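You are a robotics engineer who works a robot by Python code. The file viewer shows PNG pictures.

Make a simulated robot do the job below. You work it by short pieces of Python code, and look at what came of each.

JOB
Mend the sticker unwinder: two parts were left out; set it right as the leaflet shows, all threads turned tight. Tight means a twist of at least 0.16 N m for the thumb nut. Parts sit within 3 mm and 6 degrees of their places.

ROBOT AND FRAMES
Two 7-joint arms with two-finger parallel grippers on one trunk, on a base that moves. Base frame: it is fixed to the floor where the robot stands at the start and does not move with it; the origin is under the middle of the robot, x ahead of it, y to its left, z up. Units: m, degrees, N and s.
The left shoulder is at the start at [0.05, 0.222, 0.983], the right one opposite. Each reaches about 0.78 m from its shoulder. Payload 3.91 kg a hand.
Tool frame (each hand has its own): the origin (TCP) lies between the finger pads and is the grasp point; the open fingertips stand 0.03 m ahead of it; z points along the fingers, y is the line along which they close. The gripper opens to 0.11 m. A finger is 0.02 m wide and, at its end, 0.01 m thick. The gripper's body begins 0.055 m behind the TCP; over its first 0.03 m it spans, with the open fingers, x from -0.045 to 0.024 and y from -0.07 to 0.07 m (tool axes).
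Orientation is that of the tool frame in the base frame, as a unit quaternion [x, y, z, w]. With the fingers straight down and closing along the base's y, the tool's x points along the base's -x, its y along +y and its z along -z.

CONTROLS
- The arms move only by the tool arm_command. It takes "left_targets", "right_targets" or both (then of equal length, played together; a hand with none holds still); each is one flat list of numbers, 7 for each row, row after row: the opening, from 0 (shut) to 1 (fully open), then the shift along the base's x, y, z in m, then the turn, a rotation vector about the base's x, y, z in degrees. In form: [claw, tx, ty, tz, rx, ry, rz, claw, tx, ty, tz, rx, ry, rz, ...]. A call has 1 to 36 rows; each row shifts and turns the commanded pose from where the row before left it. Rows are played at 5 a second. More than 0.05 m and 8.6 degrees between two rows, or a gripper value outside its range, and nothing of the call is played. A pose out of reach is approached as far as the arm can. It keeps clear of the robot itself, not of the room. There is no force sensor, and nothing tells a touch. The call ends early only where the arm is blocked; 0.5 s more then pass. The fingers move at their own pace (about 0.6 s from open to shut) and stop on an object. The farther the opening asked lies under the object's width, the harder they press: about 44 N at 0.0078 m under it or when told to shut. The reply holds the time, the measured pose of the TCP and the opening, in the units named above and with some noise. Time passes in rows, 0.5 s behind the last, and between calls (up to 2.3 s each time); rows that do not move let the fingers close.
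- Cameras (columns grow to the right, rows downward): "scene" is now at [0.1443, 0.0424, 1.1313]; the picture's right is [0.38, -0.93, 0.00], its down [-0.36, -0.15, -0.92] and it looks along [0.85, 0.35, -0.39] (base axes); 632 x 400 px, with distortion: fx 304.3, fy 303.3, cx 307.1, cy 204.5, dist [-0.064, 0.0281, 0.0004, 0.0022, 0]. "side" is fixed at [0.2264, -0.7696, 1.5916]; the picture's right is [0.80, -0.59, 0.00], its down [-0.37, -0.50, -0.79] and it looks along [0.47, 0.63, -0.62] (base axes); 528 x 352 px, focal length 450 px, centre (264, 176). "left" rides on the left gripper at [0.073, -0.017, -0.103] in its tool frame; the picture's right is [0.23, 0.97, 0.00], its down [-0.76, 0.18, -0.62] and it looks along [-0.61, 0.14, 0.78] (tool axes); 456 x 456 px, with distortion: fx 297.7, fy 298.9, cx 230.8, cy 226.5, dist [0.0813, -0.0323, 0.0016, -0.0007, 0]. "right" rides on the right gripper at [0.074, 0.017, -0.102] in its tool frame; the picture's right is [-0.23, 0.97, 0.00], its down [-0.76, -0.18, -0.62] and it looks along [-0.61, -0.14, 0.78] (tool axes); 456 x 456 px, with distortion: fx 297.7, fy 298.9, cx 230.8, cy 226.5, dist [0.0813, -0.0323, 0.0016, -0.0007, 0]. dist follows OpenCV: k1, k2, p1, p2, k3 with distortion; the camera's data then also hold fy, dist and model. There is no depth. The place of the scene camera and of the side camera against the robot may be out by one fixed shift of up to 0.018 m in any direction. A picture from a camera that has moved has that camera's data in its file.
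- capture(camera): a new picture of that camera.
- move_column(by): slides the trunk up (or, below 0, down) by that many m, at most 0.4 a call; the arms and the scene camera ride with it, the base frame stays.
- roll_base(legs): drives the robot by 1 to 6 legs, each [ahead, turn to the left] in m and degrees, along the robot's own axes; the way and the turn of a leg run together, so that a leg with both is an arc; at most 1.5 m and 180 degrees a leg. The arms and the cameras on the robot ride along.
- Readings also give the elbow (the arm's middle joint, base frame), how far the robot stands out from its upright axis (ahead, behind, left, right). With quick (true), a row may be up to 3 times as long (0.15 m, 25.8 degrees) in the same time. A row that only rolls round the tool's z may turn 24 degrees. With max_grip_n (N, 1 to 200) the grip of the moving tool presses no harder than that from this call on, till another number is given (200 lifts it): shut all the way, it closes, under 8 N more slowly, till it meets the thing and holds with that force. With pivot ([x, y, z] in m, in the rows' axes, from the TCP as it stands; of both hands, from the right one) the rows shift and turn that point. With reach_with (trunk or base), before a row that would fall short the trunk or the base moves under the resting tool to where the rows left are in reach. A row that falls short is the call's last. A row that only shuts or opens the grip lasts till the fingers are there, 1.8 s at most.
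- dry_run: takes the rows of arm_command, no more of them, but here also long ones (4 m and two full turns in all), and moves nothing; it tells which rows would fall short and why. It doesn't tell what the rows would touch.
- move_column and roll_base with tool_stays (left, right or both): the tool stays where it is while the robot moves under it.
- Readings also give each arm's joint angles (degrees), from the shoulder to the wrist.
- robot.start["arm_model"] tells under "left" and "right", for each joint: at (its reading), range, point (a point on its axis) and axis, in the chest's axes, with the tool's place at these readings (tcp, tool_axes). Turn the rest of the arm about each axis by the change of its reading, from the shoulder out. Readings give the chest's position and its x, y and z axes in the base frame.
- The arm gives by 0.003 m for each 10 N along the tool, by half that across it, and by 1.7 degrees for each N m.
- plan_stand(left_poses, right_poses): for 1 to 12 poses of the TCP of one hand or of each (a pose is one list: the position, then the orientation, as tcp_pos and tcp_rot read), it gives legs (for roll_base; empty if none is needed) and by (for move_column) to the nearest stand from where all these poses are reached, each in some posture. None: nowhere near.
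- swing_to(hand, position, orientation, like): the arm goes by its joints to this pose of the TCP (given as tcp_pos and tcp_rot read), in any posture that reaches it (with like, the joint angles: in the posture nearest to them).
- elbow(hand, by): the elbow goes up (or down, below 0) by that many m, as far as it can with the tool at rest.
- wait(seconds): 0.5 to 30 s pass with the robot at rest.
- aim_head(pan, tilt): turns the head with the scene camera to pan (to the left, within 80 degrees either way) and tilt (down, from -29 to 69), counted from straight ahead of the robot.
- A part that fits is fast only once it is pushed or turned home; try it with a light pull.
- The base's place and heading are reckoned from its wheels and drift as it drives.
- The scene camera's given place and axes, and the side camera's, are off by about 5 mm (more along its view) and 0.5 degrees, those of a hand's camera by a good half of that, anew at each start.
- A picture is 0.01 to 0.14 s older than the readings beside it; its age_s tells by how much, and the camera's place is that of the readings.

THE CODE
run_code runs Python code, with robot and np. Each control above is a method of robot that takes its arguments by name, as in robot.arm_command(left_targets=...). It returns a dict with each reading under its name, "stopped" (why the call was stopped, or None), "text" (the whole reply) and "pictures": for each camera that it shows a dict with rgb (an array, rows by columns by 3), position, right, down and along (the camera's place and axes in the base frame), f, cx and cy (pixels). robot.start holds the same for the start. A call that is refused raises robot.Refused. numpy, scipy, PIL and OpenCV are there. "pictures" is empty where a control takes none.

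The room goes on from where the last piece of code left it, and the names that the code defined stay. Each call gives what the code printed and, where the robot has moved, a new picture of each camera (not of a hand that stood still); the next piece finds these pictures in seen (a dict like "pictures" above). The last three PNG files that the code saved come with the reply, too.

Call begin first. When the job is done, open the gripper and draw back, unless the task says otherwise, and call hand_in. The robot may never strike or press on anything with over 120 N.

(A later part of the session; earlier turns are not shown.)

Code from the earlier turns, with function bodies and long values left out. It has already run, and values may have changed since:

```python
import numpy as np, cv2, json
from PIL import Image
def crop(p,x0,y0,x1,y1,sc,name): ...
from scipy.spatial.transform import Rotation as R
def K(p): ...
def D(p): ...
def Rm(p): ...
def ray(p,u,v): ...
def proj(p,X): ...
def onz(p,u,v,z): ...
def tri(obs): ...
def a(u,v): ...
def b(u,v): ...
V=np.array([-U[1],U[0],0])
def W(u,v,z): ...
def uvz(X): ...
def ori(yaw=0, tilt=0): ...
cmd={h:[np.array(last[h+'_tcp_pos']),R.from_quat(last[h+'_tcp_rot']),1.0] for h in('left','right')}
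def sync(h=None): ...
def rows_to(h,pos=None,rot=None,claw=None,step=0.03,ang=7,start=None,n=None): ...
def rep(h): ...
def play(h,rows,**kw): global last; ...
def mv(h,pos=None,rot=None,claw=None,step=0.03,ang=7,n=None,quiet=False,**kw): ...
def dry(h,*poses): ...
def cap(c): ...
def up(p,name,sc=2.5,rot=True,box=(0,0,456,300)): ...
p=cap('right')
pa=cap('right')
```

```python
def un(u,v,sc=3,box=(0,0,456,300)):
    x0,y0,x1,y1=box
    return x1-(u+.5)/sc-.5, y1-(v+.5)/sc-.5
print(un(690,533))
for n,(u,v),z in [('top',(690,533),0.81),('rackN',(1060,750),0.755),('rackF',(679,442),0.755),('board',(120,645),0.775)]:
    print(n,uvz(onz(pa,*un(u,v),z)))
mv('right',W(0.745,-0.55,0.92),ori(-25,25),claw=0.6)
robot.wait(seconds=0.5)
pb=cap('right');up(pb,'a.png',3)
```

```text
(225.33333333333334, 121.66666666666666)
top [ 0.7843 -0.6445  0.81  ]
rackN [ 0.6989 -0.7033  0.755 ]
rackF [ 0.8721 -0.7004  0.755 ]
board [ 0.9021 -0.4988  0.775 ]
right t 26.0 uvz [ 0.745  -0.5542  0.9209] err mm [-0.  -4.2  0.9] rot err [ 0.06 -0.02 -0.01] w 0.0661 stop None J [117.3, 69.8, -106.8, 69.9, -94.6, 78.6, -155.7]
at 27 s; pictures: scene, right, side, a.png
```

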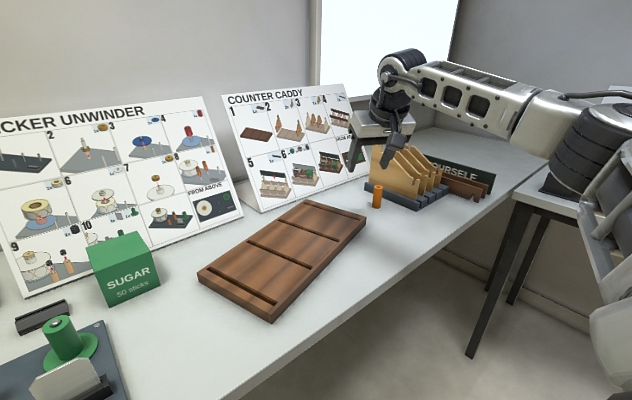

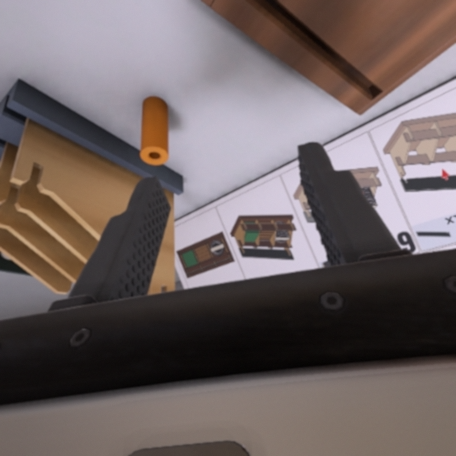

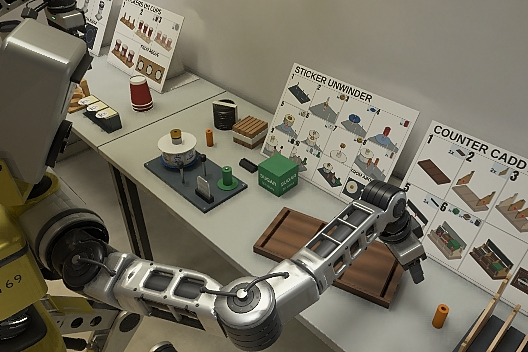

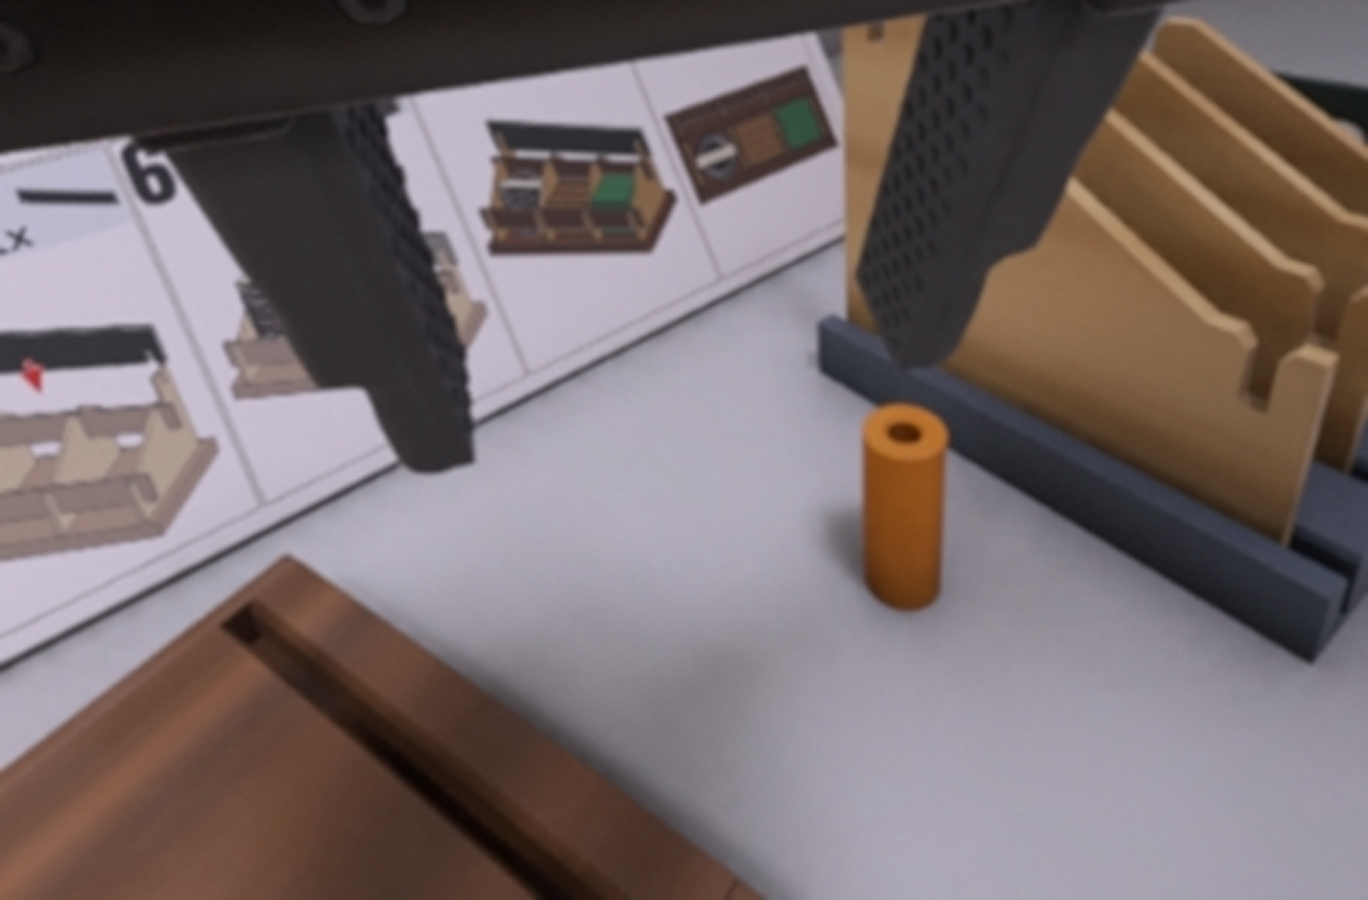

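```python
for n,x,y in [('top',(690,533),(903,432)),('bot near',(707,696),(906,609)),('rackN',(1060,750),(1313,661)),('rackF top',(686,393),(833,319)),('board',(120,645),(288,554)),('div front top',(1045,468),(1315,355))]:
    X,e=tri([(pa,*un(*x)),(pb,*un(*y))]);print(n,uvz(X),e)
for n,x in [('divback',(683,88)),('divmid',(785,215))]:
    o,d=ray(pa,*un(*x)); t=(-0.718-o@V)/(d@V); print(n,uvz(o+t*d))
for i in range(5):
    last=robot.wait(seconds=0.5); rep('right')
```

```text
top [ 0.7771 -0.6402  0.8179] [0.0005, 0.0005]
bot near [ 0.7713 -0.6355  0.76  ] [0.0004, 0.0004]
rackN [ 0.6957 -0.6976  0.7633] [0.0006, 0.0006]
rackF top [ 0.8619 -0.7004  0.7859] [0.0008, 0.0008]
board [ 0.8917 -0.5002  0.7831] [0.0005, 0.0005]
div front top [ 0.7145 -0.7105  0.8407] [0.0007, 0.0007]
divback [ 0.8689 -0.718   0.9095]
divmid [ 0.8176 -0.718   0.8761]
right t 27.0 uvz [ 0.745  -0.5541  0.921 ] err mm [-0.  -4.1  1. ] rot err [-0.07  0.    0.08] w 0.0661 stop None J [117.3, 69.8, -106.8, 69.9, -94.6, 78.6, -155.7]
right t 27.5 uvz [ 0.7451 -0.554   0.921 ] err mm [ 0.1 -4.   1. ] rot err [-0.07  0.    0.08] w 0.0661 stop None J [117.3, 69.8, -106.8, 69.9, -94.6, 78.6, -155.7]
right t 28.1 uvz [ 0.7451 -0.554   0.921 ] err mm [ 0.1 -4.   1. ] rot err [-0.07  0.    0.08] w 0.0661 stop None J [117.3, 69.8, -106.8, 69.9, -94.6, 78.6, -155.7]
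right t 28.6 uvz [ 0.7451 -0.554   0.921 ] err mm [ 0.1 -4.   1. ] rot err [-0.07  0.    0.08] w 0.0661 stop None J [117.3, 69.8, -106.8, 69.9, -94.6, 78.6, -155.7]
right t 29.1 uvz [ 0.745  -0.5541  0.921 ] err mm [-0.  -4.1  1. ] rot err [-0.07  0.    0.08] w 0.0661 stop None J [117.3, 69.8, -106.8, 69.9, -94.6, 78.6, -155.7]
at 29 s; pictures: scene, side
```

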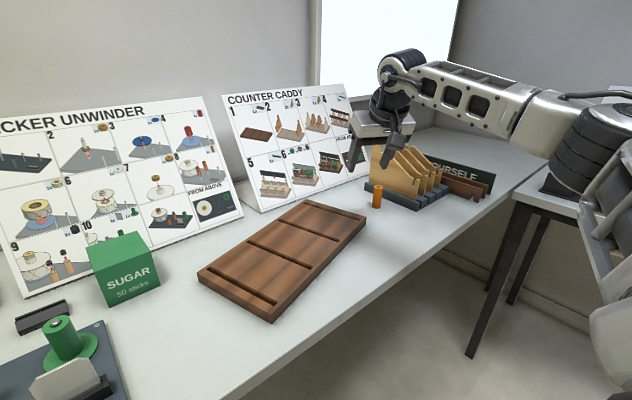

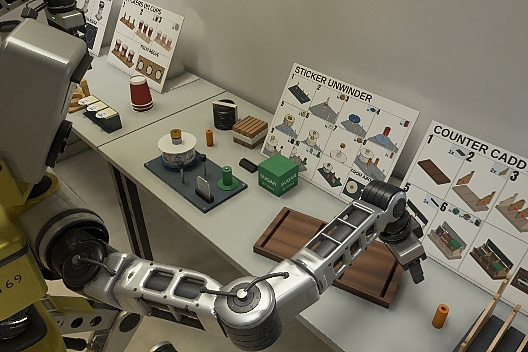

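```python
def go(h,pos=None,rot=None,claw=None,tol=0.0004,it=2,**kw):
    # free-air move, based on measured pose, with correction
    pos=cmd[h][0] if pos is None else np.array(pos,float); rot=cmd[h][1] if rot is None else rot
    sync(h); mv(h,pos,rot,claw,quiet=True,**kw)
    for i in range(it):
        e=np.linalg.norm(np.array(last[h+'_tcp_pos'])-pos); er=(R.from_quat(last[h+'_tcp_rot'])*rot.inv()).magnitude()
        if e<tol and er<np.radians(0.25): break
        sync(h); mv(h,pos,rot,quiet=True,n=1)
    rep(h)
g2=W(0.7775,-0.6405,0.808); o2=ori(-42,30); z2=o2.apply([0,0,1])
sync('right')
dry('right',(g2-0.07*z2,o2),(g2,o2))
go('right',g2-0.07*z2,o2,claw=0.5)
pc=cap('right');up(pc,'a.png',3)
```

```text
every row is in reach
right t 31.3 uvz [ 0.7516 -0.6164  0.8689] err mm [0.1 0.7 0.3] rot err [0.17 0.13 0.15] w 0.0552 stop None J [112.6, 68.8, -113.4, 62.5, -99.4, 67.2, -142.8]
at 31 s; pictures: scene, right, side, a.png
```

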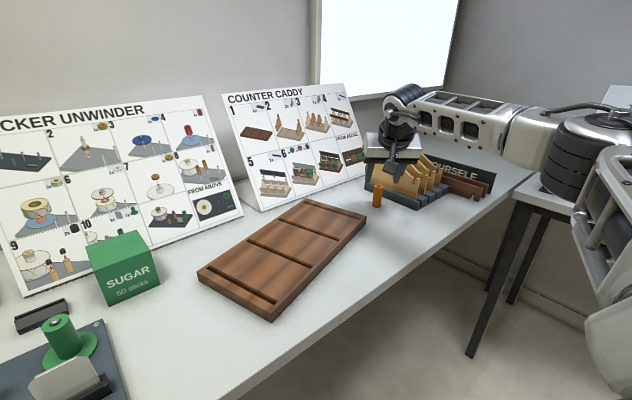

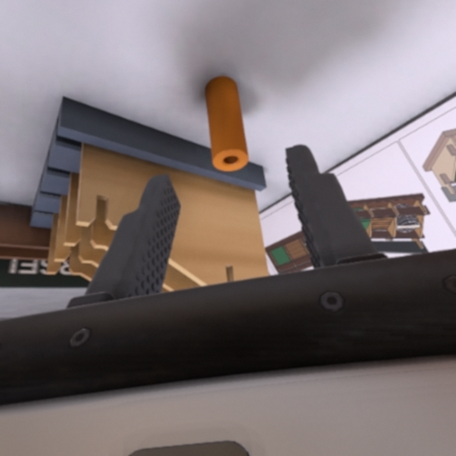

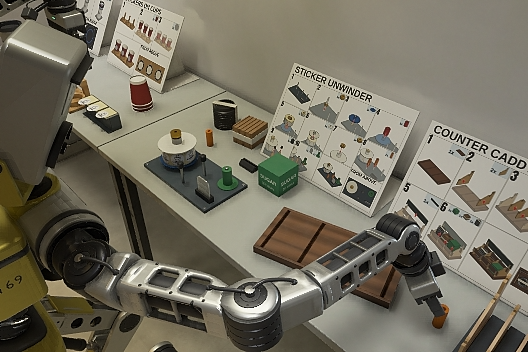

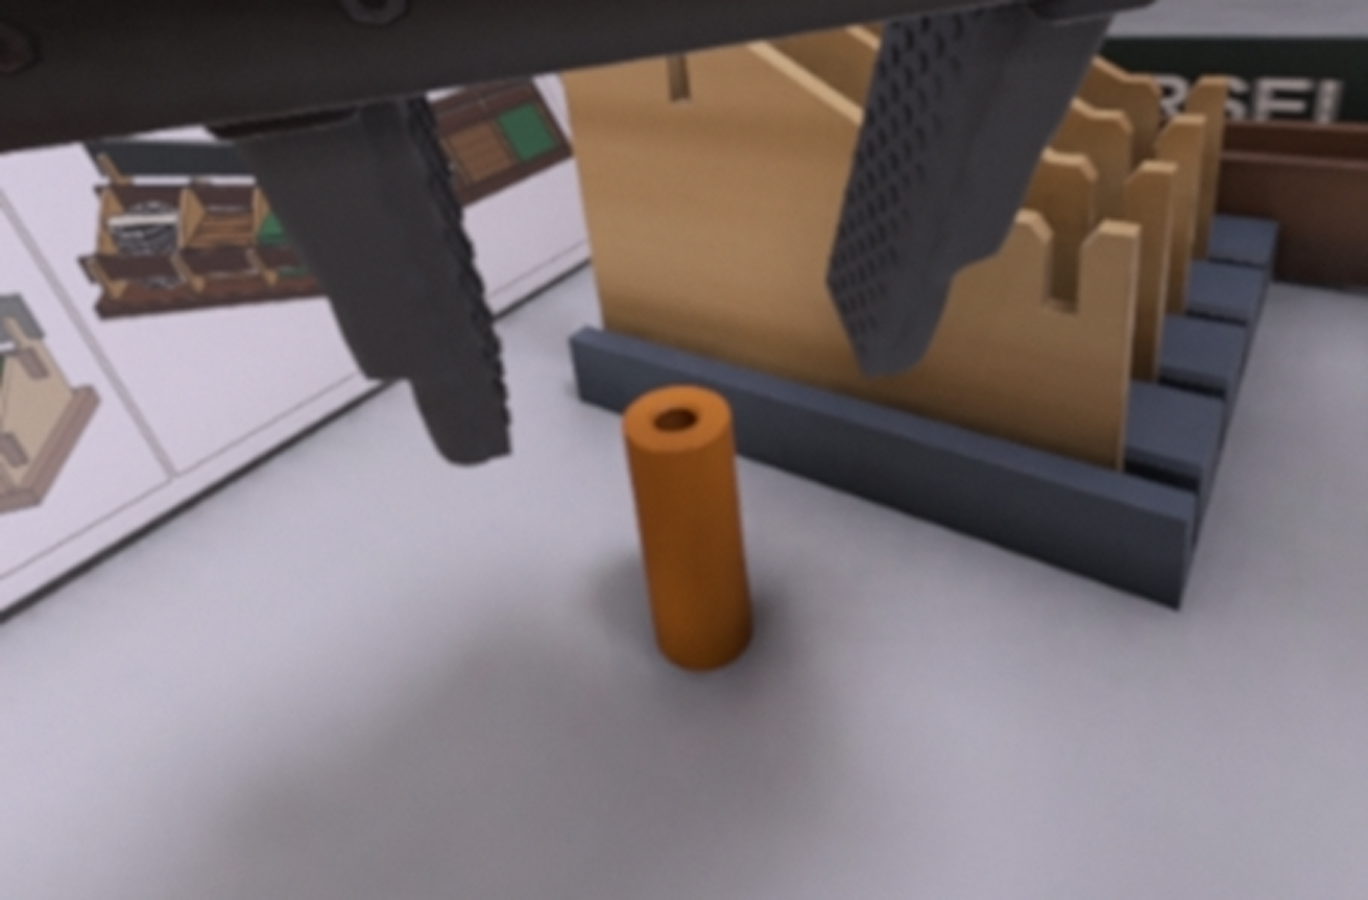

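```python
X,e=tri([(pa,*un(690,533)),(pb,*un(903,432)),(pc,*un(676,419))]);print(uvz(X),e)
def T(h,rd=None):
    rd=rd or last
    return np.array(rd[h+'_tcp_pos']),R.from_quat(rd[h+'_tcp_rot'])
def mark(p,pts,name,sc=3,box=(0,0,456,300),rot=True,col=(0,255,0)):
    x0,y0,x1,y1=box
    im=np.asarray(p['rgb'],dtype=np.uint8)[y0:y1,x0:x1]
    im=cv2.resize(im,None,fx=sc,fy=sc,interpolation=cv2.INTER_CUBIC)
    for u,v in proj(p,pts):
        cv2.circle(im,(int(round(((u-x0+.5)*sc-.5)*16)),int(round(((v-y0+.5)*sc-.5)*16))),24,col,-1,cv2.LINE_AA,4)
    if rot: im=im[::-1,::-1]
    Image.fromarray(np.ascontiguousarray(im)).save(name)
tp,tr=T('right');w=last['right_width']/2
pts=[tp+tr.apply([x,y,z]) for x in(-.01,.01) for y in(-w,w) for z in(0.03,0,-0.03)]+[tp,X]
mark(pc,pts,'a.png')
print('roller top in tool',tr.inv().apply(X-tp).round(4))
```

```text
[ 0.7787 -0.6412  0.816 ] [0.0006, 0.0008, 0.0005]
roller top in tool [-0.0056 -0.0005  0.0642]
at 31 s; pictures: a.png
```

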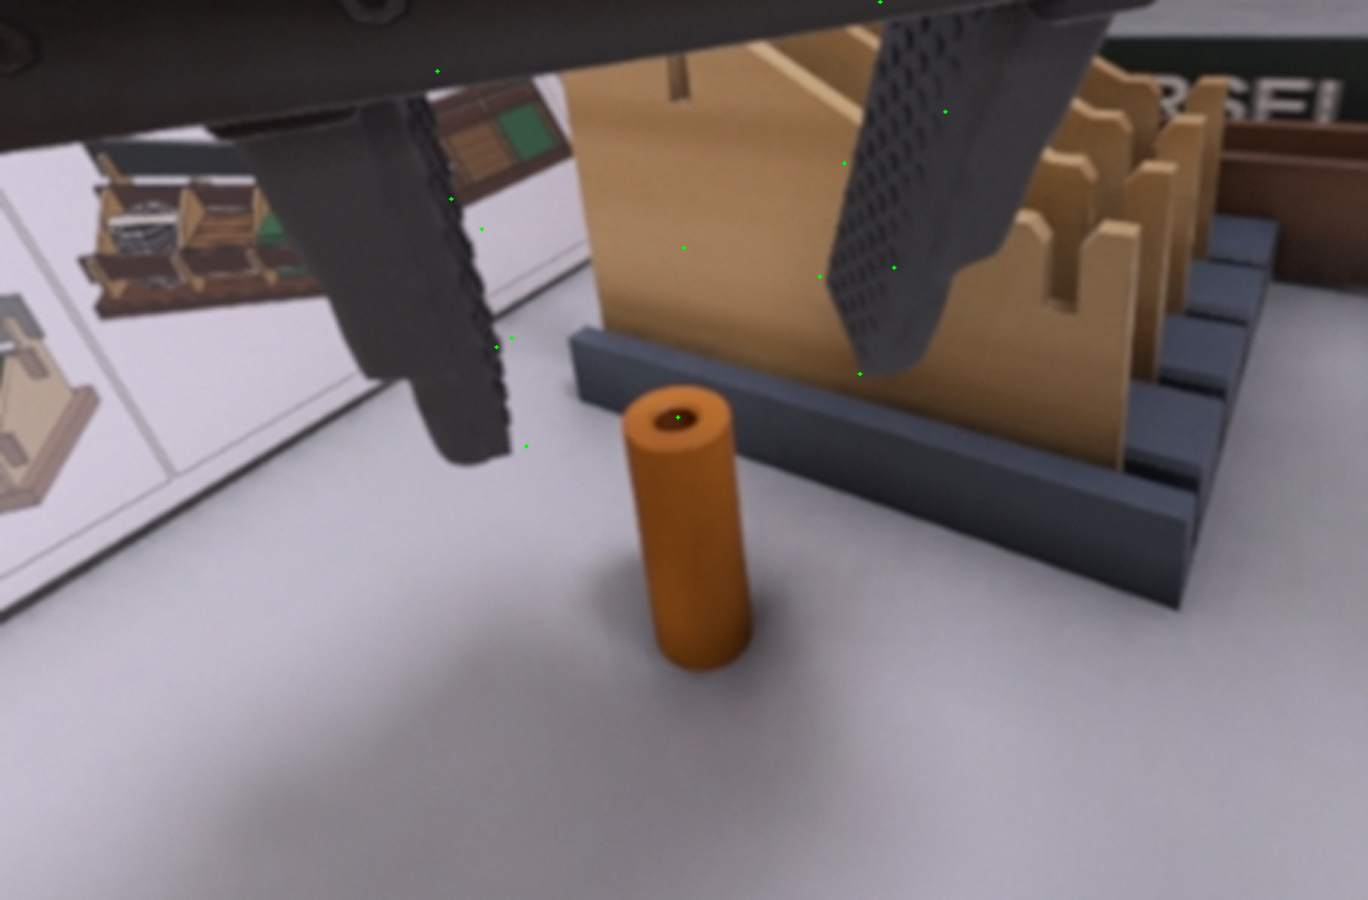

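```python
g2=W(0.7785,-0.641,0.807)
go('right',g2,o2,claw=0.4,step=0.015)
pd_=cap('right');up(pd_,'a.png',3)
mv('right',claw=0.0,n=1,max_grip_n=15)
last=robot.wait(seconds=1);rep('right')
pe=cap('right');up(pe,'b.png',3)
```

```text
right t 33.7 uvz [ 0.7782 -0.6408  0.8075] err mm [-0.3  0.2  0.5] rot err [-0.   -0.34 -0.23] w 0.0439 stop None J [99.7, 61.5, -112.2, 46.6, -92.3, 56.4, -148.9]
right t 35.7 uvz [ 0.779  -0.6413  0.808 ] err mm [ 0.5 -0.3  1. ] rot err [-0.09 -0.32  0.09] w 0.0217 stop None J [99.5, 61.4, -112.0, 46.2, -91.9, 56.3, -149.7]
right t 36.7 uvz [ 0.779  -0.6413  0.808 ] err mm [ 0.5 -0.3  1. ] rot err [-0.09 -0.32  0.09] w 0.0217 stop None J [99.5, 61.4, -112.0, 46.2, -91.9, 56.3, -149.7]
at 37 s; pictures: scene, right, side, a.png, b.png
```

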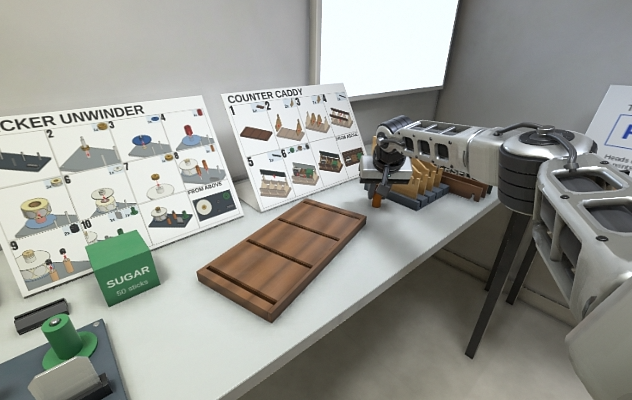

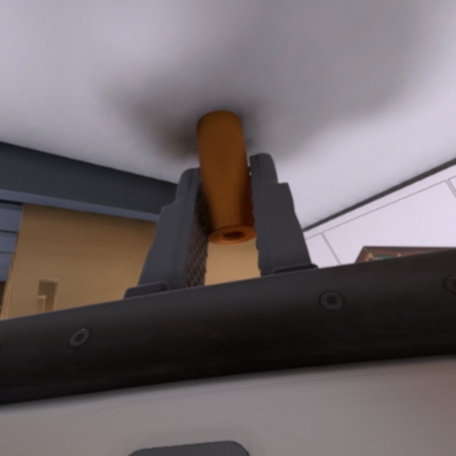

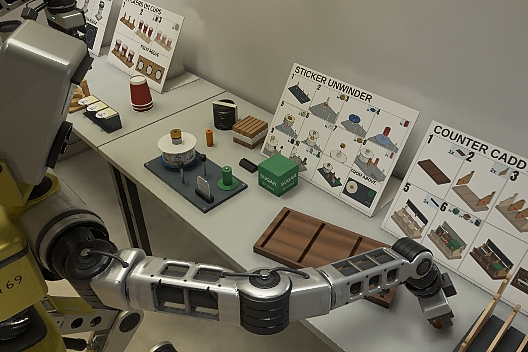

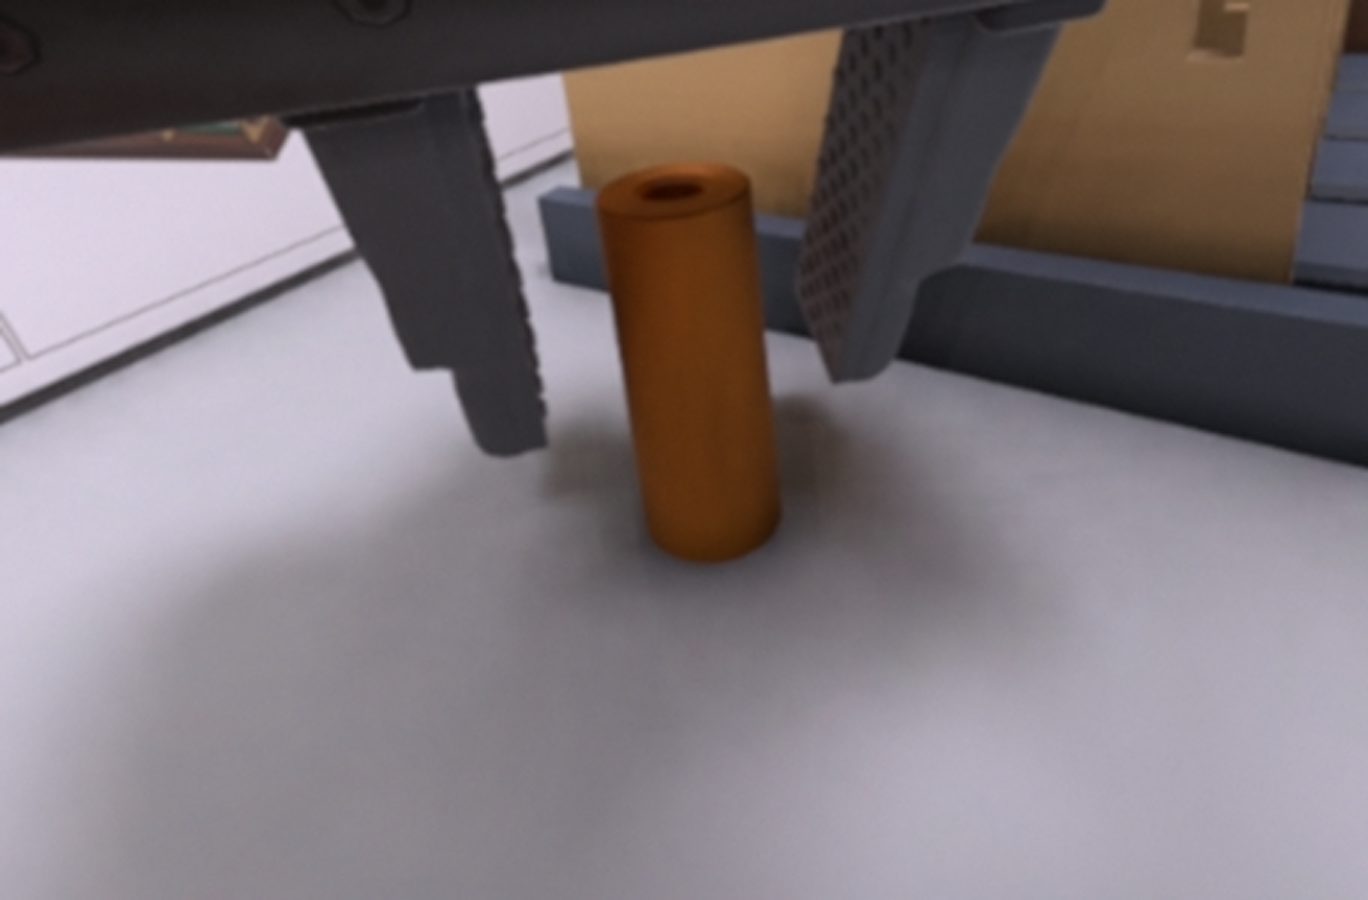

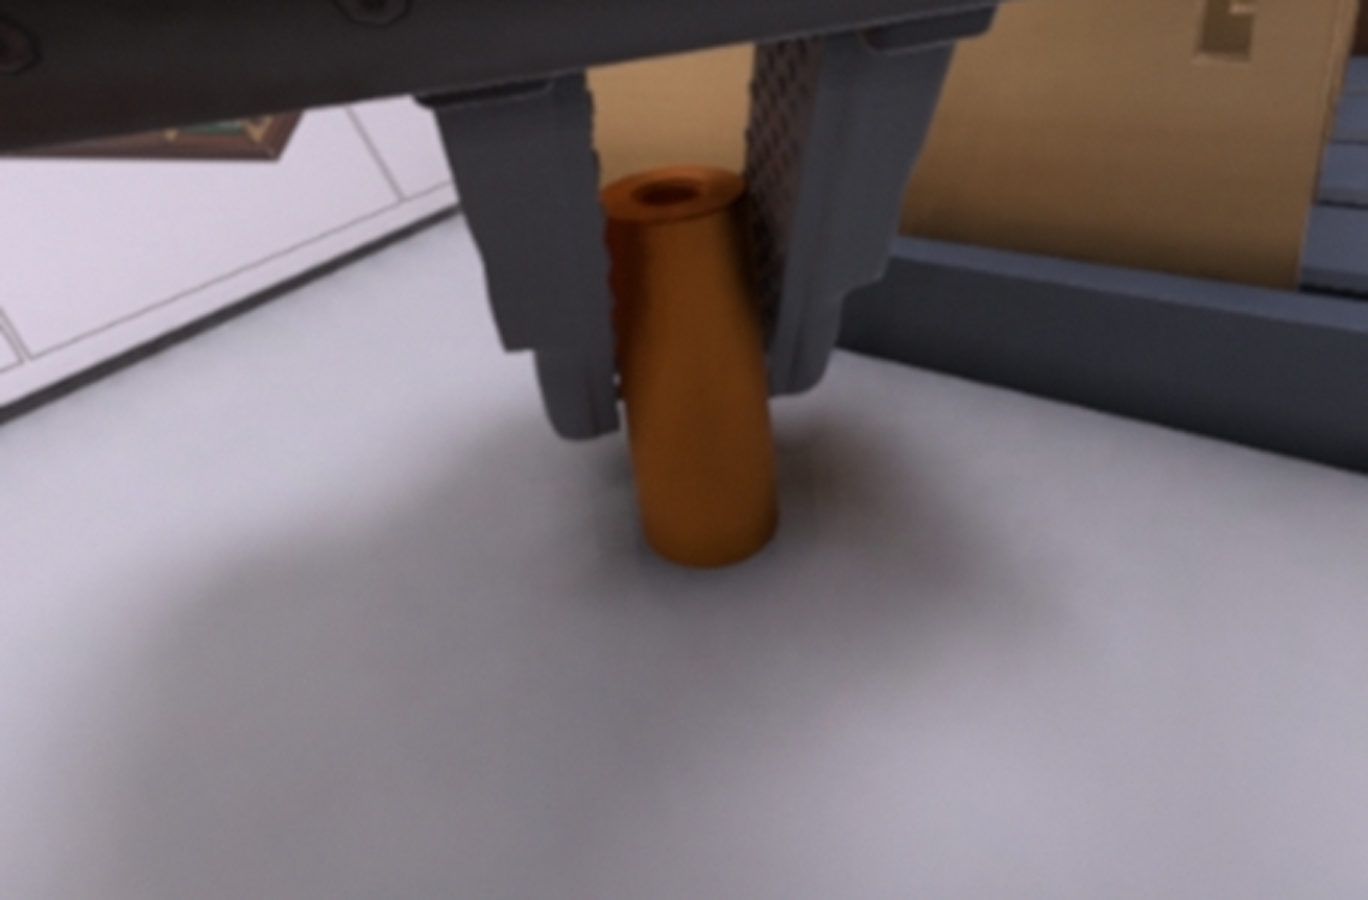

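```python
g2T=T('right')
sync('right')
mv('right',cmd['right'][0]+W(0,0,0.02),step=0.01)
mv('right',W(0.74,-0.58,0.90),o2,step=0.02)
dry('right',(W(0.66,-0.30,0.93),ori(-20,30)),(W(0.66,-0.13,0.90),ori(0,30)),(W(0.66,0.10,0.90),ori(0,30)),(W(0.73,0.09,0.90),ori(0,30)),(W(0.73,0.09,0.82),ori(0,30)))
go('right',W(0.68,-0.30,0.93),ori(-20,30))
robot.aim_head(pan=0,tilt=35)
go('right',W(0.68,-0.14,0.90),ori(0,30))
```

```text
right t 37.5 uvz [ 0.7788 -0.6419  0.8268] err mm [-0.2 -0.7 -1.2] rot err [0. 0. 0.] w 0.0217 stop None J [101.8, 61.5, -111.5, 46.2, -92.6, 58.8, -150.3]
right t 39.1 uvz [ 0.7388 -0.5825  0.899 ] err mm [-1.2 -2.5 -1. ] rot err [-0.33  0.14  0.12] w 0.0217 stop None J [119.9, 71.1, -115.0, 73.0, -102.8, 74.0, -136.1]
every row is in reach
right t 42.5 uvz [ 0.6796 -0.2989  0.9301] err mm [-0.4  1.1  0.1] rot err [-0.4  -0.15 -0.04] w 0.0217 stop None J [124.5, 64.3, -106.8, 118.9, -99.2, 87.0, -107.4]
right t 46.6 uvz [ 0.6808 -0.1412  0.9005] err mm [ 0.8 -1.2  0.5] rot err [-0.08  0.03  0.11] w 0.0217 stop None J [117.7, 42.8, -104.3, 120.1, -99.7, 77.2, -101.5]
at 47 s; pictures: scene, right, side
```

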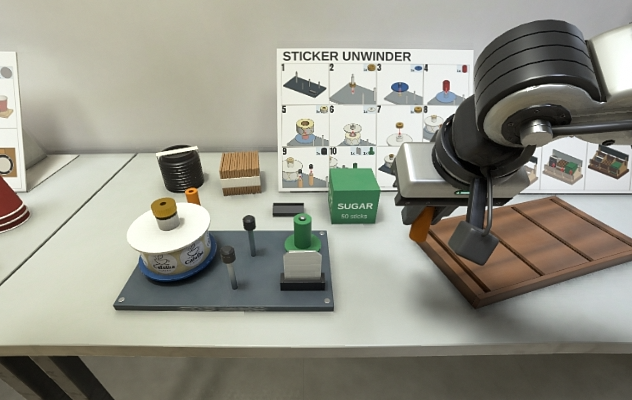

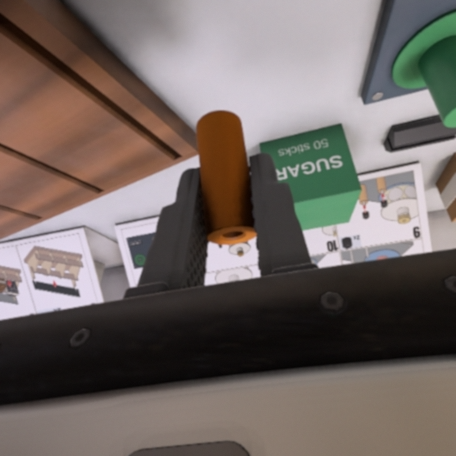

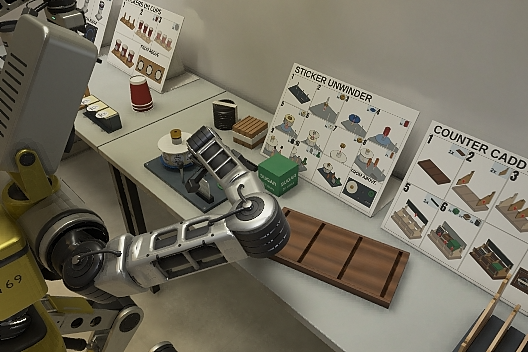

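```python
go('right',W(0.68,-0.25,0.93),ori(0,30),it=0)
sync('left')
dry('left',(W(0.62,0.2,1.03),ori(0,0)),(W(0.68,0.10,0.95),ori(0,0)),(W(0.66,0.105,0.86),ori(0,0)),(W(0.73,0.09,0.86),ori(0,0)),(W(0.73,0.09,0.96),ori(0,0)),(W(0.85,0.22,0.96),ori(0,25)),(W(0.85,0.22,0.81),ori(0,25)))
LV=[]
def shot(h,L):
    global last
    last=robot.wait(seconds=0.5)
    r=robot.capture(camera=h); p=r['pictures'][h]; p['T']=T(h,r if h+'_tcp_pos' in r else last); L.append(p); return p
go('left',W(0.62,0.2,1.03),ori(0,0),it=0)
go('left',W(0.68,0.10,0.96),ori(0,0),it=0)
p=shot('left',LV);up(p,'a.png',3)
```

```text
right t 48.0 uvz [ 0.6807 -0.2477  0.9304] err mm [0.7 2.3 0.4] rot err [ 0.01 -0.11  0.26] w 0.0217 stop None J [122.4, 62.5, -104.2, 120.5, -95.2, 78.9, -121.8]
left hand would fall short: row 4, 5, 6, 7, 8, 9, 11 (row 4: joint 1, 2 at its end (1 is at the shoulder); short by 0.042 m and 0.0 degrees; another posture of the arm reaches the last pose; with reach_with the robot looks for a place from which the rows are in reach)
left t 50.3 uvz [0.62   0.1984 1.0323] err mm [-0.  -1.6  2.3] rot err [ 0.01 -0.11  0.1 ] w 0.1101 stop None J [-30.8, 140.8, 56.8, 97.8, 133.2, -94.6, 47.0]
left t 51.8 uvz [0.6598 0.1273 0.9785] err mm [-20.2  27.3  18.5] rot err [-0.34 -0.02  0.21] w 0.1101 stop None J [-64.8, 146.7, 91.2, 93.0, 112.5, -103.3, 62.9]
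at 52 s; pictures: scene, right, left, side, a.png
```

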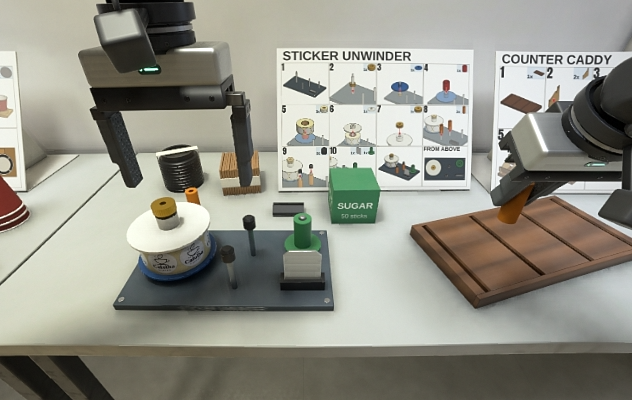

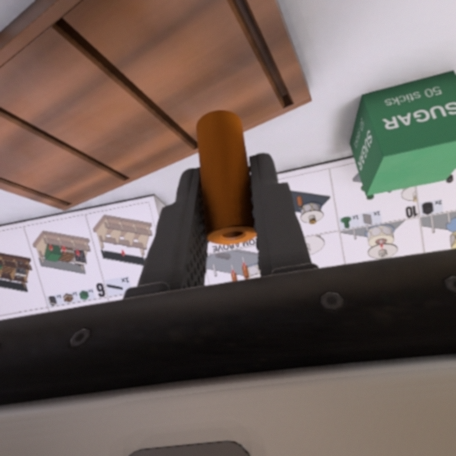

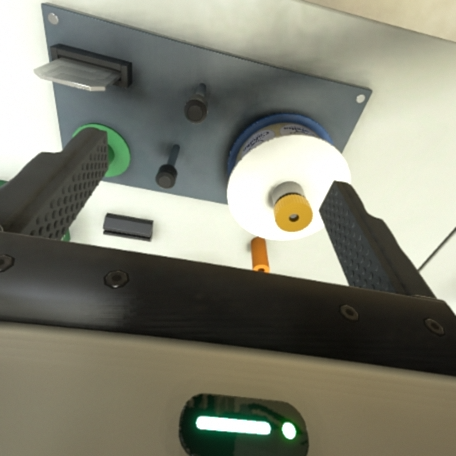

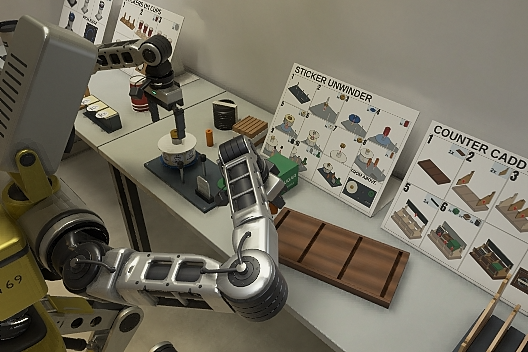

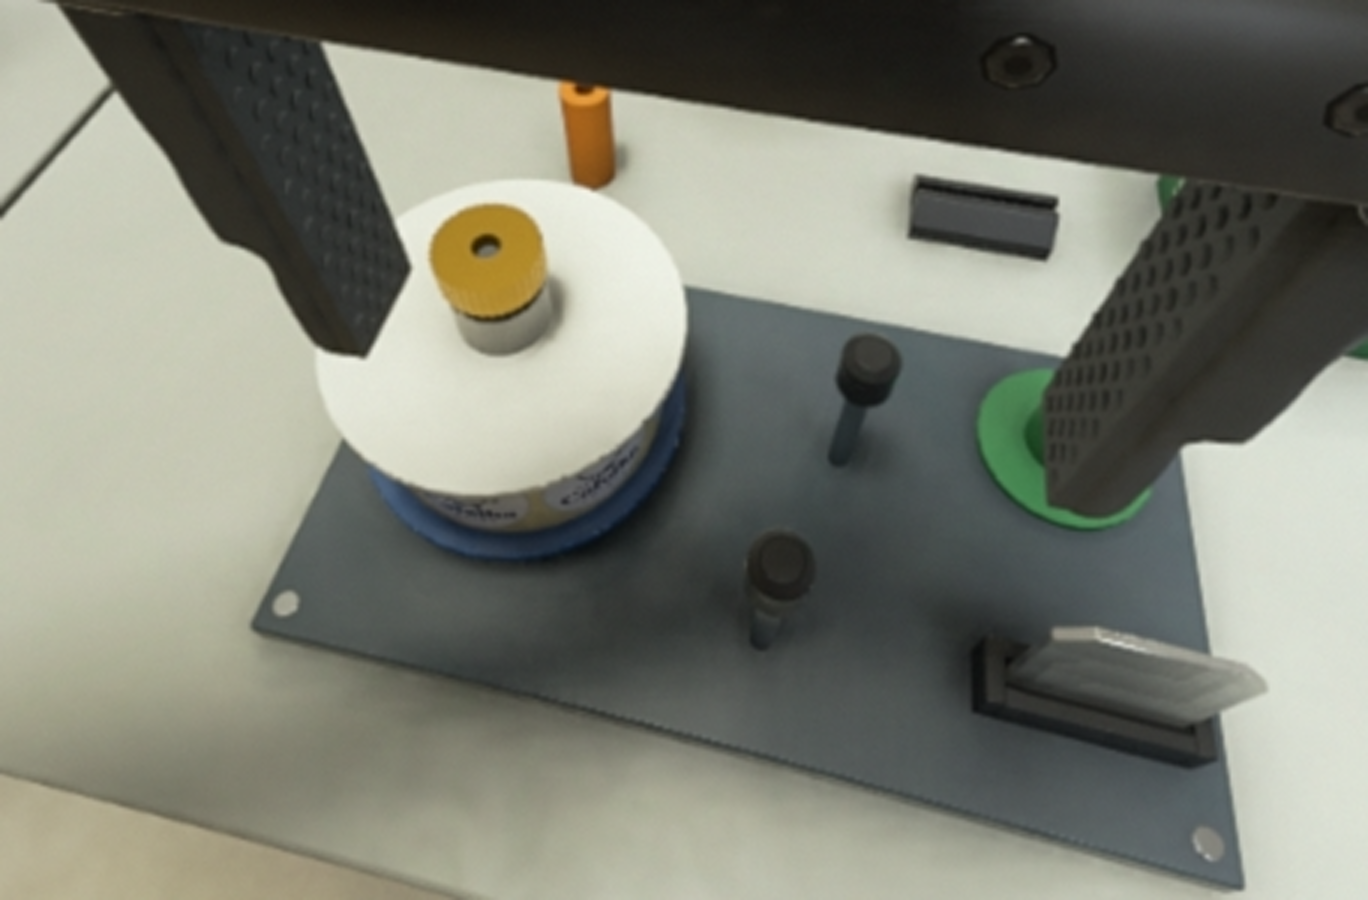

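```python
from scipy.optimize import least_squares
AM=robot.start['arm_model']
def fk(h,q,rd=None):
    rd=rd or last; m=AM[h]; Rr=R.identity(); t=np.zeros(3); pts=[]
    for i in range(7):
        p=np.array(m['point'][i]);a=np.array(m['axis'][i]);a=a/np.linalg.norm(a)
        pts.append(Rr.apply(p)+t)
        r=R.from_rotvec(a*np.radians(q[i]-m['at'][i]))
        t=Rr.apply(p-r.apply(p))+t; Rr=Rr*r
    C=R.from_matrix(np.array(rd['chest axes']).T);c=np.array(rd['chest position'])
    return C.apply(Rr.apply(m['tcp'])+t)+c, C*Rr*R.from_matrix(np.array(m['tool_axes']).T), C.apply(np.array(pts))+c
for h in('left','right'):
    p_,r_,_=fk(h,last[h+'_joint angles']);print(p_,last[h+'_tcp_pos'],(r_*T(h)[1].inv()).magnitude())
def ik(h,pos,rot,q0,wq=1e-5):
    rg=np.array(AM[h]['range'])
    def f(q):
        p,r,_=fk(h,q);return np.r_[p-pos,0.2*(r*rot.inv()).as_rotvec(),wq*(q-q0)]
    so=least_squares(f,np.clip(q0,rg[:,0]+1,rg[:,1]-1),bounds=(rg[:,0],rg[:,1]))
    return so.x,np.linalg.norm(so.fun[:6])
rng=np.random.default_rng(0);rg=np.array(AM['left']['range'])
for tgt in [W(0.70,0.11,0.86)]:
  for i in range(16):
    q0=rng.uniform(rg[:,0],rg[:,1])*0.7
    q,e=ik('left',tgt,ori(0,0),q0)
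    if e<1e-3: print(q.round(0),uvz(fk('left',q)[2][3]),np.min(np.minimum(q-rg[:,0],rg[:,1]-q)).round(0))
```

```text
[0.63554381 0.21540584 0.97825571] [0.6367, 0.2145, 0.9784] 0.0028180730537770487
[ 0.70702819 -0.1543751   0.93068821] [0.7081, -0.1543, 0.9307] 0.0018296147047958259
[  87.   28.  -74.   91.  -92.  105. -118.] [0.5513 0.3457 0.9755] 10.0
[ 104.   30.  -96.   91.  -78.   90. -119.] [0.5416 0.3511 1.0445] 25.0
[  77.   24.  -59.   91.   78. -115.   61.] [0.5537 0.3292 0.9322] 0.0
[  77.   24.  -59.   91.   78. -115.   61.] [0.5537 0.3291 0.9322] 0.0
[ 103.   30.  -95.   91.  -79.   91. -119.] [0.5423 0.3514 1.0408] 24.0
at 52 s; pictures: none, as the robot has not moved
```

```python
go('left',W(0.62,0.24,1.08),ori(0,0),it=0)
q,e=ik('left',W(0.68,0.22,1.06),ori(0,0),np.array([125,35,-100,91,-70,105,-119.]));print(q.round(0),e)
try:
    last=robot.swing_to(hand='left',position=[float(x) for x in W(0.68,0.22,1.06)],orientation=[float(x) for x in ori(0,0).as_quat()],like=[float(x) for x in q])
    print(last['text']); sync('left')
except robot.Refused as ex: print('refused',ex)
```

```text
left t 53.9 uvz [0.6222 0.2423 1.0792] err mm [ 2.2  2.3 -0.8] rot err [0.11 0.01 0.1 ] w 0.1101 stop None J [-37.2, 135.3, 71.2, 88.8, 126.4, -110.4, 44.7]
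[ 127.   38.  -95.   78.  -64.  113. -136.] 1.1259994238592427e-06
refused it found no way there; nothing moved
at 54 s; pictures: scene, left, side
```

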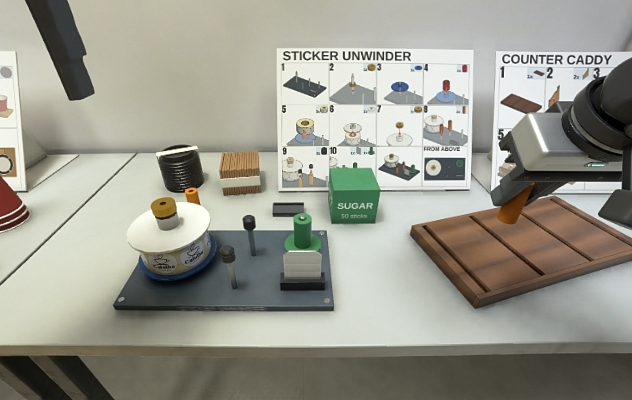

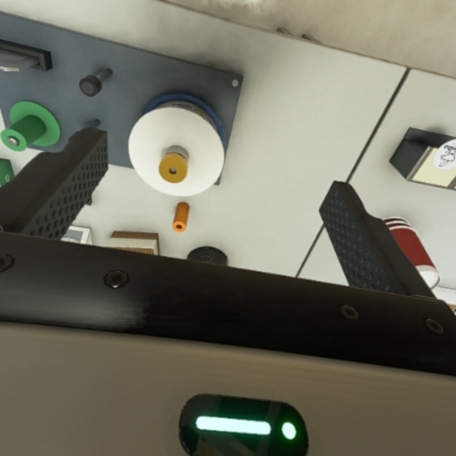

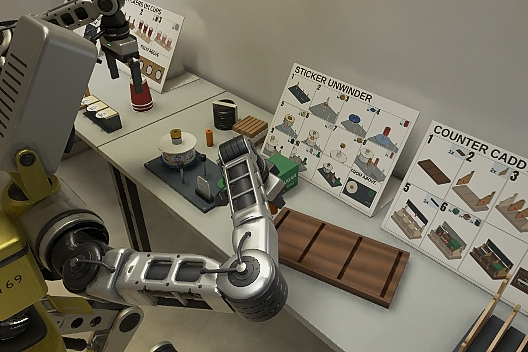

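```python
qc=np.array(last['left_joint angles'])
def pathinfo(qa,qb,h='left'):
    P=np.array([uvz(fk(h,qa+(qb-qa)*t)[0]) for t in np.linspace(0,1,21)])
    a_,b_=P[0],P[-1]; d=b_-a_
    tt=np.clip((P-a_)@d/max(d@d,1e-9),0,1); dev=np.linalg.norm(P-a_-tt[:,None]*d,axis=1).max()
    return round(dev,3),round(P[:,2].min()-min(a_[2],b_[2]),3),P[10]
for pos,o in [(W(0.68,0.22,1.06),ori(0,0)),(W(0.62,0.45,1.08),ori(0,30)),(W(0.62,0.55,1.10),ori(0,50)),(W(0.55,0.6,1.1),ori(0,40)),(W(0.65,0.55,1.15),ori(0,70))]:
    qa,ea=ik('left',pos,o,qc)
    for q0 in ([110,50,-85,85,105,-100,45],[60,70,-40,85,100,-100,45]):
        qb,eb=ik('left',pos,o,np.array(q0,float))
        print(uvz(pos),qa.round(0),round(ea,4),qb.round(0),round(eb,4),pathinfo(qa,qb))
```

```text
[0.68 0.22 1.06] [ -44.  144.   70.   78.  124. -106.   40.] 0.0 [ 124.   38.  -91.   78.  113. -115.   45.] 0.0 (np.float64(0.327), np.float64(-0.113), array([0.5718, 0.505 , 0.9745]))
[0.68 0.22 1.06] [ -44.  144.   70.   78.  124. -106.   40.] 0.0 [ 124.   38.  -91.   78.  113. -115.   45.] 0.0 (np.float64(0.327), np.float64(-0.113), array([0.5718, 0.505 , 0.9745]))
[0.62 0.45 1.08] [ -29.  101.   74.   95.   97. -103.   16.] 0.0 [ 124.   79.  -75.   95.   93. -109.   17.] 0.0 (np.float64(0.073), np.float64(-0.039), array([0.587 , 0.5029, 1.0443]))
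[0.62 0.45 1.08] [ -29.  101.   74.   95.   97. -103.   16.] 0.0 [ 100.   76.  -46.   95.   87. -115.   17.] 0.0 (np.float64(0.079), np.float64(-0.038), array([0.5806, 0.5094, 1.0466]))
[0.62 0.55 1.1 ] [-29.  90.  80.  88.  90. -91.  -2.] 0.0 [123.  90. -71.  88.  90. -91.  -2.] 0.0 (np.float64(0.002), np.float64(-0.001), array([0.6192, 0.5512, 1.0991]))
[0.62 0.55 1.1 ] [-29.  90.  80.  88.  90. -91.  -2.] 0.0 [ 76.  89. -24.  88.  89. -91.  -2.] 0.0 (np.float64(0.002), np.float64(-0.001), array([0.6186, 0.5518, 1.099 ]))
[0.55 0.6  1.1 ] [ -23.   91.   84.   77.   85. -110.  -13.] 0.0 [ 128.   89.  -67.   77.   85. -111.  -13.] 0.0 (np.float64(0.007), np.float64(-0.005), array([0.5468, 0.6036, 1.0955]))
[0.55 0.6  1.1 ] [ -23.   91.   84.   77.   85. -110.  -13.] 0.0 [  84.   88.  -21.   77.   83. -112.  -13.] 0.0 (np.float64(0.01), np.float64(-0.006), array([0.544 , 0.6059, 1.0944]))
[0.65 0.55 1.15] [-29.  89.  80.  89.  91. -71.  -2.] 0.0 [123.  91. -73.  89.  91. -70.  -2.] 0.0 (np.float64(0.011), np.float64(0.0), array([0.6547, 0.542 , 1.1551]))
[0.65 0.55 1.15] [-29.  89.  80.  89.  91. -71.  -2.] 0.0 [ 76.  93. -28.  89.  93. -68.  -2.] 0.0 (np.float64(0.015), np.float64(0.0), array([0.6576, 0.5386, 1.155 ]))
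at 54 s; pictures: none, as the robot has not moved
```

```python
sync('left');dry('left',(W(0.62,0.55,1.10),ori(0,50)))
go('left',W(0.62,0.53,1.10),ori(0,50),it=0)
q,e=ik('left',W(0.64,0.45,1.08),ori(0,35),np.array([120,79,-75,95,93,-105,17.]));print(q.round(0),e)
try:
    last=robot.swing_to(hand='left',position=[float(x) for x in W(0.64,0.45,1.08)],orientation=[float(x) for x in ori(0,35).as_quat()],like=[float(x) for x in q])
    print(last['text']); sync('left')
except robot.Refused as ex: print('refused',ex)
```

```text
every row is in reach
left t 56.5 uvz [0.6192 0.5305 1.1011] err mm [-0.8  0.5  1.1] rot err [-0.15 -0.16 -0.31] w 0.1101 stop None J [-10.5, 89.7, 61.8, 91.9, 90.1, -91.1, 1.6]
[ 121.   79.  -74.   96.   91. -103.   16.] 1.0411811695183051e-07
clock: 61.3
left_tcp_pos: [0.5737, 0.5312, 1.0797]
left_tcp_rot: [-0.062, 0.951, 0.021, 0.302]
left_width: 0.1101
left_joint angles: [114.9, 79.0, -66.4, 95.7, 89.4, -103.7, 16.1]
left_elbow: [0.2768, 0.5471, 1.0215]
right_tcp_pos: [0.7084, -0.1552, 0.9297]
right_tcp_rot: [-0.066, 0.963, 0.017, 0.261]
right_width: 0.0217
right_joint angles: [123.3, 62.4, -105.4, 120.7, -95.4, 78.4, -121.5]
right_elbow: [0.4746, -0.417, 1.0656]
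trunk travel left (down, up): [-0.225, 0.257]
robot x, y, heading: [0.2294, 0.0291, 7.7]
stands out: [0.474, 0.293, 0.568, 0.543]
chest position: [0.2297, 0.0297, 0.9824]
chest axes: [[0.991, 0.134, 0.0], [-0.134, 0.991, 0.0001], [0.0, -0.0001, 1.0]]
head pan, tilt: [-0.1, 35.0]
at 61 s; pictures: scene, left, side
```

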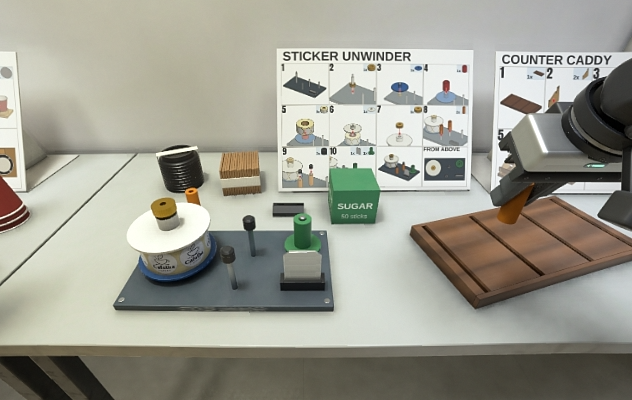

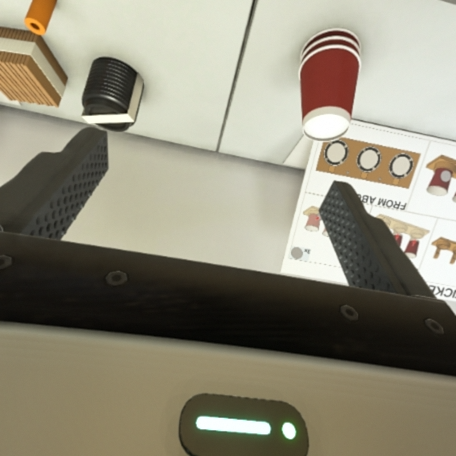

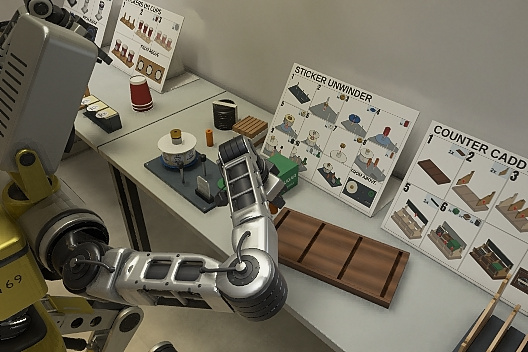

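```python
dry('left',(W(0.68,0.25,1.0),ori(0,10)),(W(0.68,0.10,0.95),ori(0,0)),(W(0.66,0.105,0.86),ori(0,0)),(W(0.73,0.09,0.86),ori(0,0)),(W(0.73,0.09,0.96),ori(0,0)),(W(0.85,0.22,0.96),ori(0,25)),(W(0.85,0.22,0.81),ori(0,25)))
go('left',W(0.68,0.25,1.0),ori(0,10),it=0)
views=[(W(0.70,0.12,0.96),ori(0,0)),(W(0.64,0.12,0.94),ori(0,25)),(W(0.70,0.14,0.95),ori(-60,10)),(W(0.70,0.10,0.95),ori(50,10))]
for i,(ps,o) in enumerate(views):
    go('left',ps,o,it=0); p=shot('left',LV)
    if i<3: up(p,'abc'[i]+'.png',3)
```

```text
every row is in reach
left t 63.3 uvz [0.6797 0.2496 1.0002] err mm [-0.3 -0.4  0.2] rot err [0.08 0.12 0.48] w 0.1101 stop None J [114.4, 50.9, -83.4, 96.2, 101.4, -106.8, 47.9]
left t 64.8 uvz [0.7014 0.1245 0.9563] err mm [ 1.4  4.5 -3.7] rot err [0.1  0.24 0.1 ] w 0.1101 stop None J [108.4, 29.0, -86.0, 84.3, 105.2, -104.4, 57.9]
left t 66.5 uvz [0.6408 0.119  0.9456] err mm [ 0.8 -1.   5.6] rot err [-0.16 -0.02 -0.1 ] w 0.1101 stop None J [112.7, 40.6, -86.5, 120.3, 89.6, -92.4, 79.6]
left t 69.2 uvz [0.6986 0.1396 0.9487] err mm [-1.4 -0.4 -1.3] rot err [-0.33  0.17 -0.55] w 0.1101 stop None J [104.6, 38.3, -81.5, 92.9, 103.6, -96.4, -2.9]
left t 73.4 uvz [0.7    0.0992 0.9501] err mm [ 0.  -0.8  0.1] rot err [-0.03  0.29 -0.07] w 0.1101 stop None J [113.9, 23.7, -93.8, 87.4, 102.4, -101.0, 112.8]
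at 74 s; pictures: scene, left, side, a.png, b.png, c.png
```

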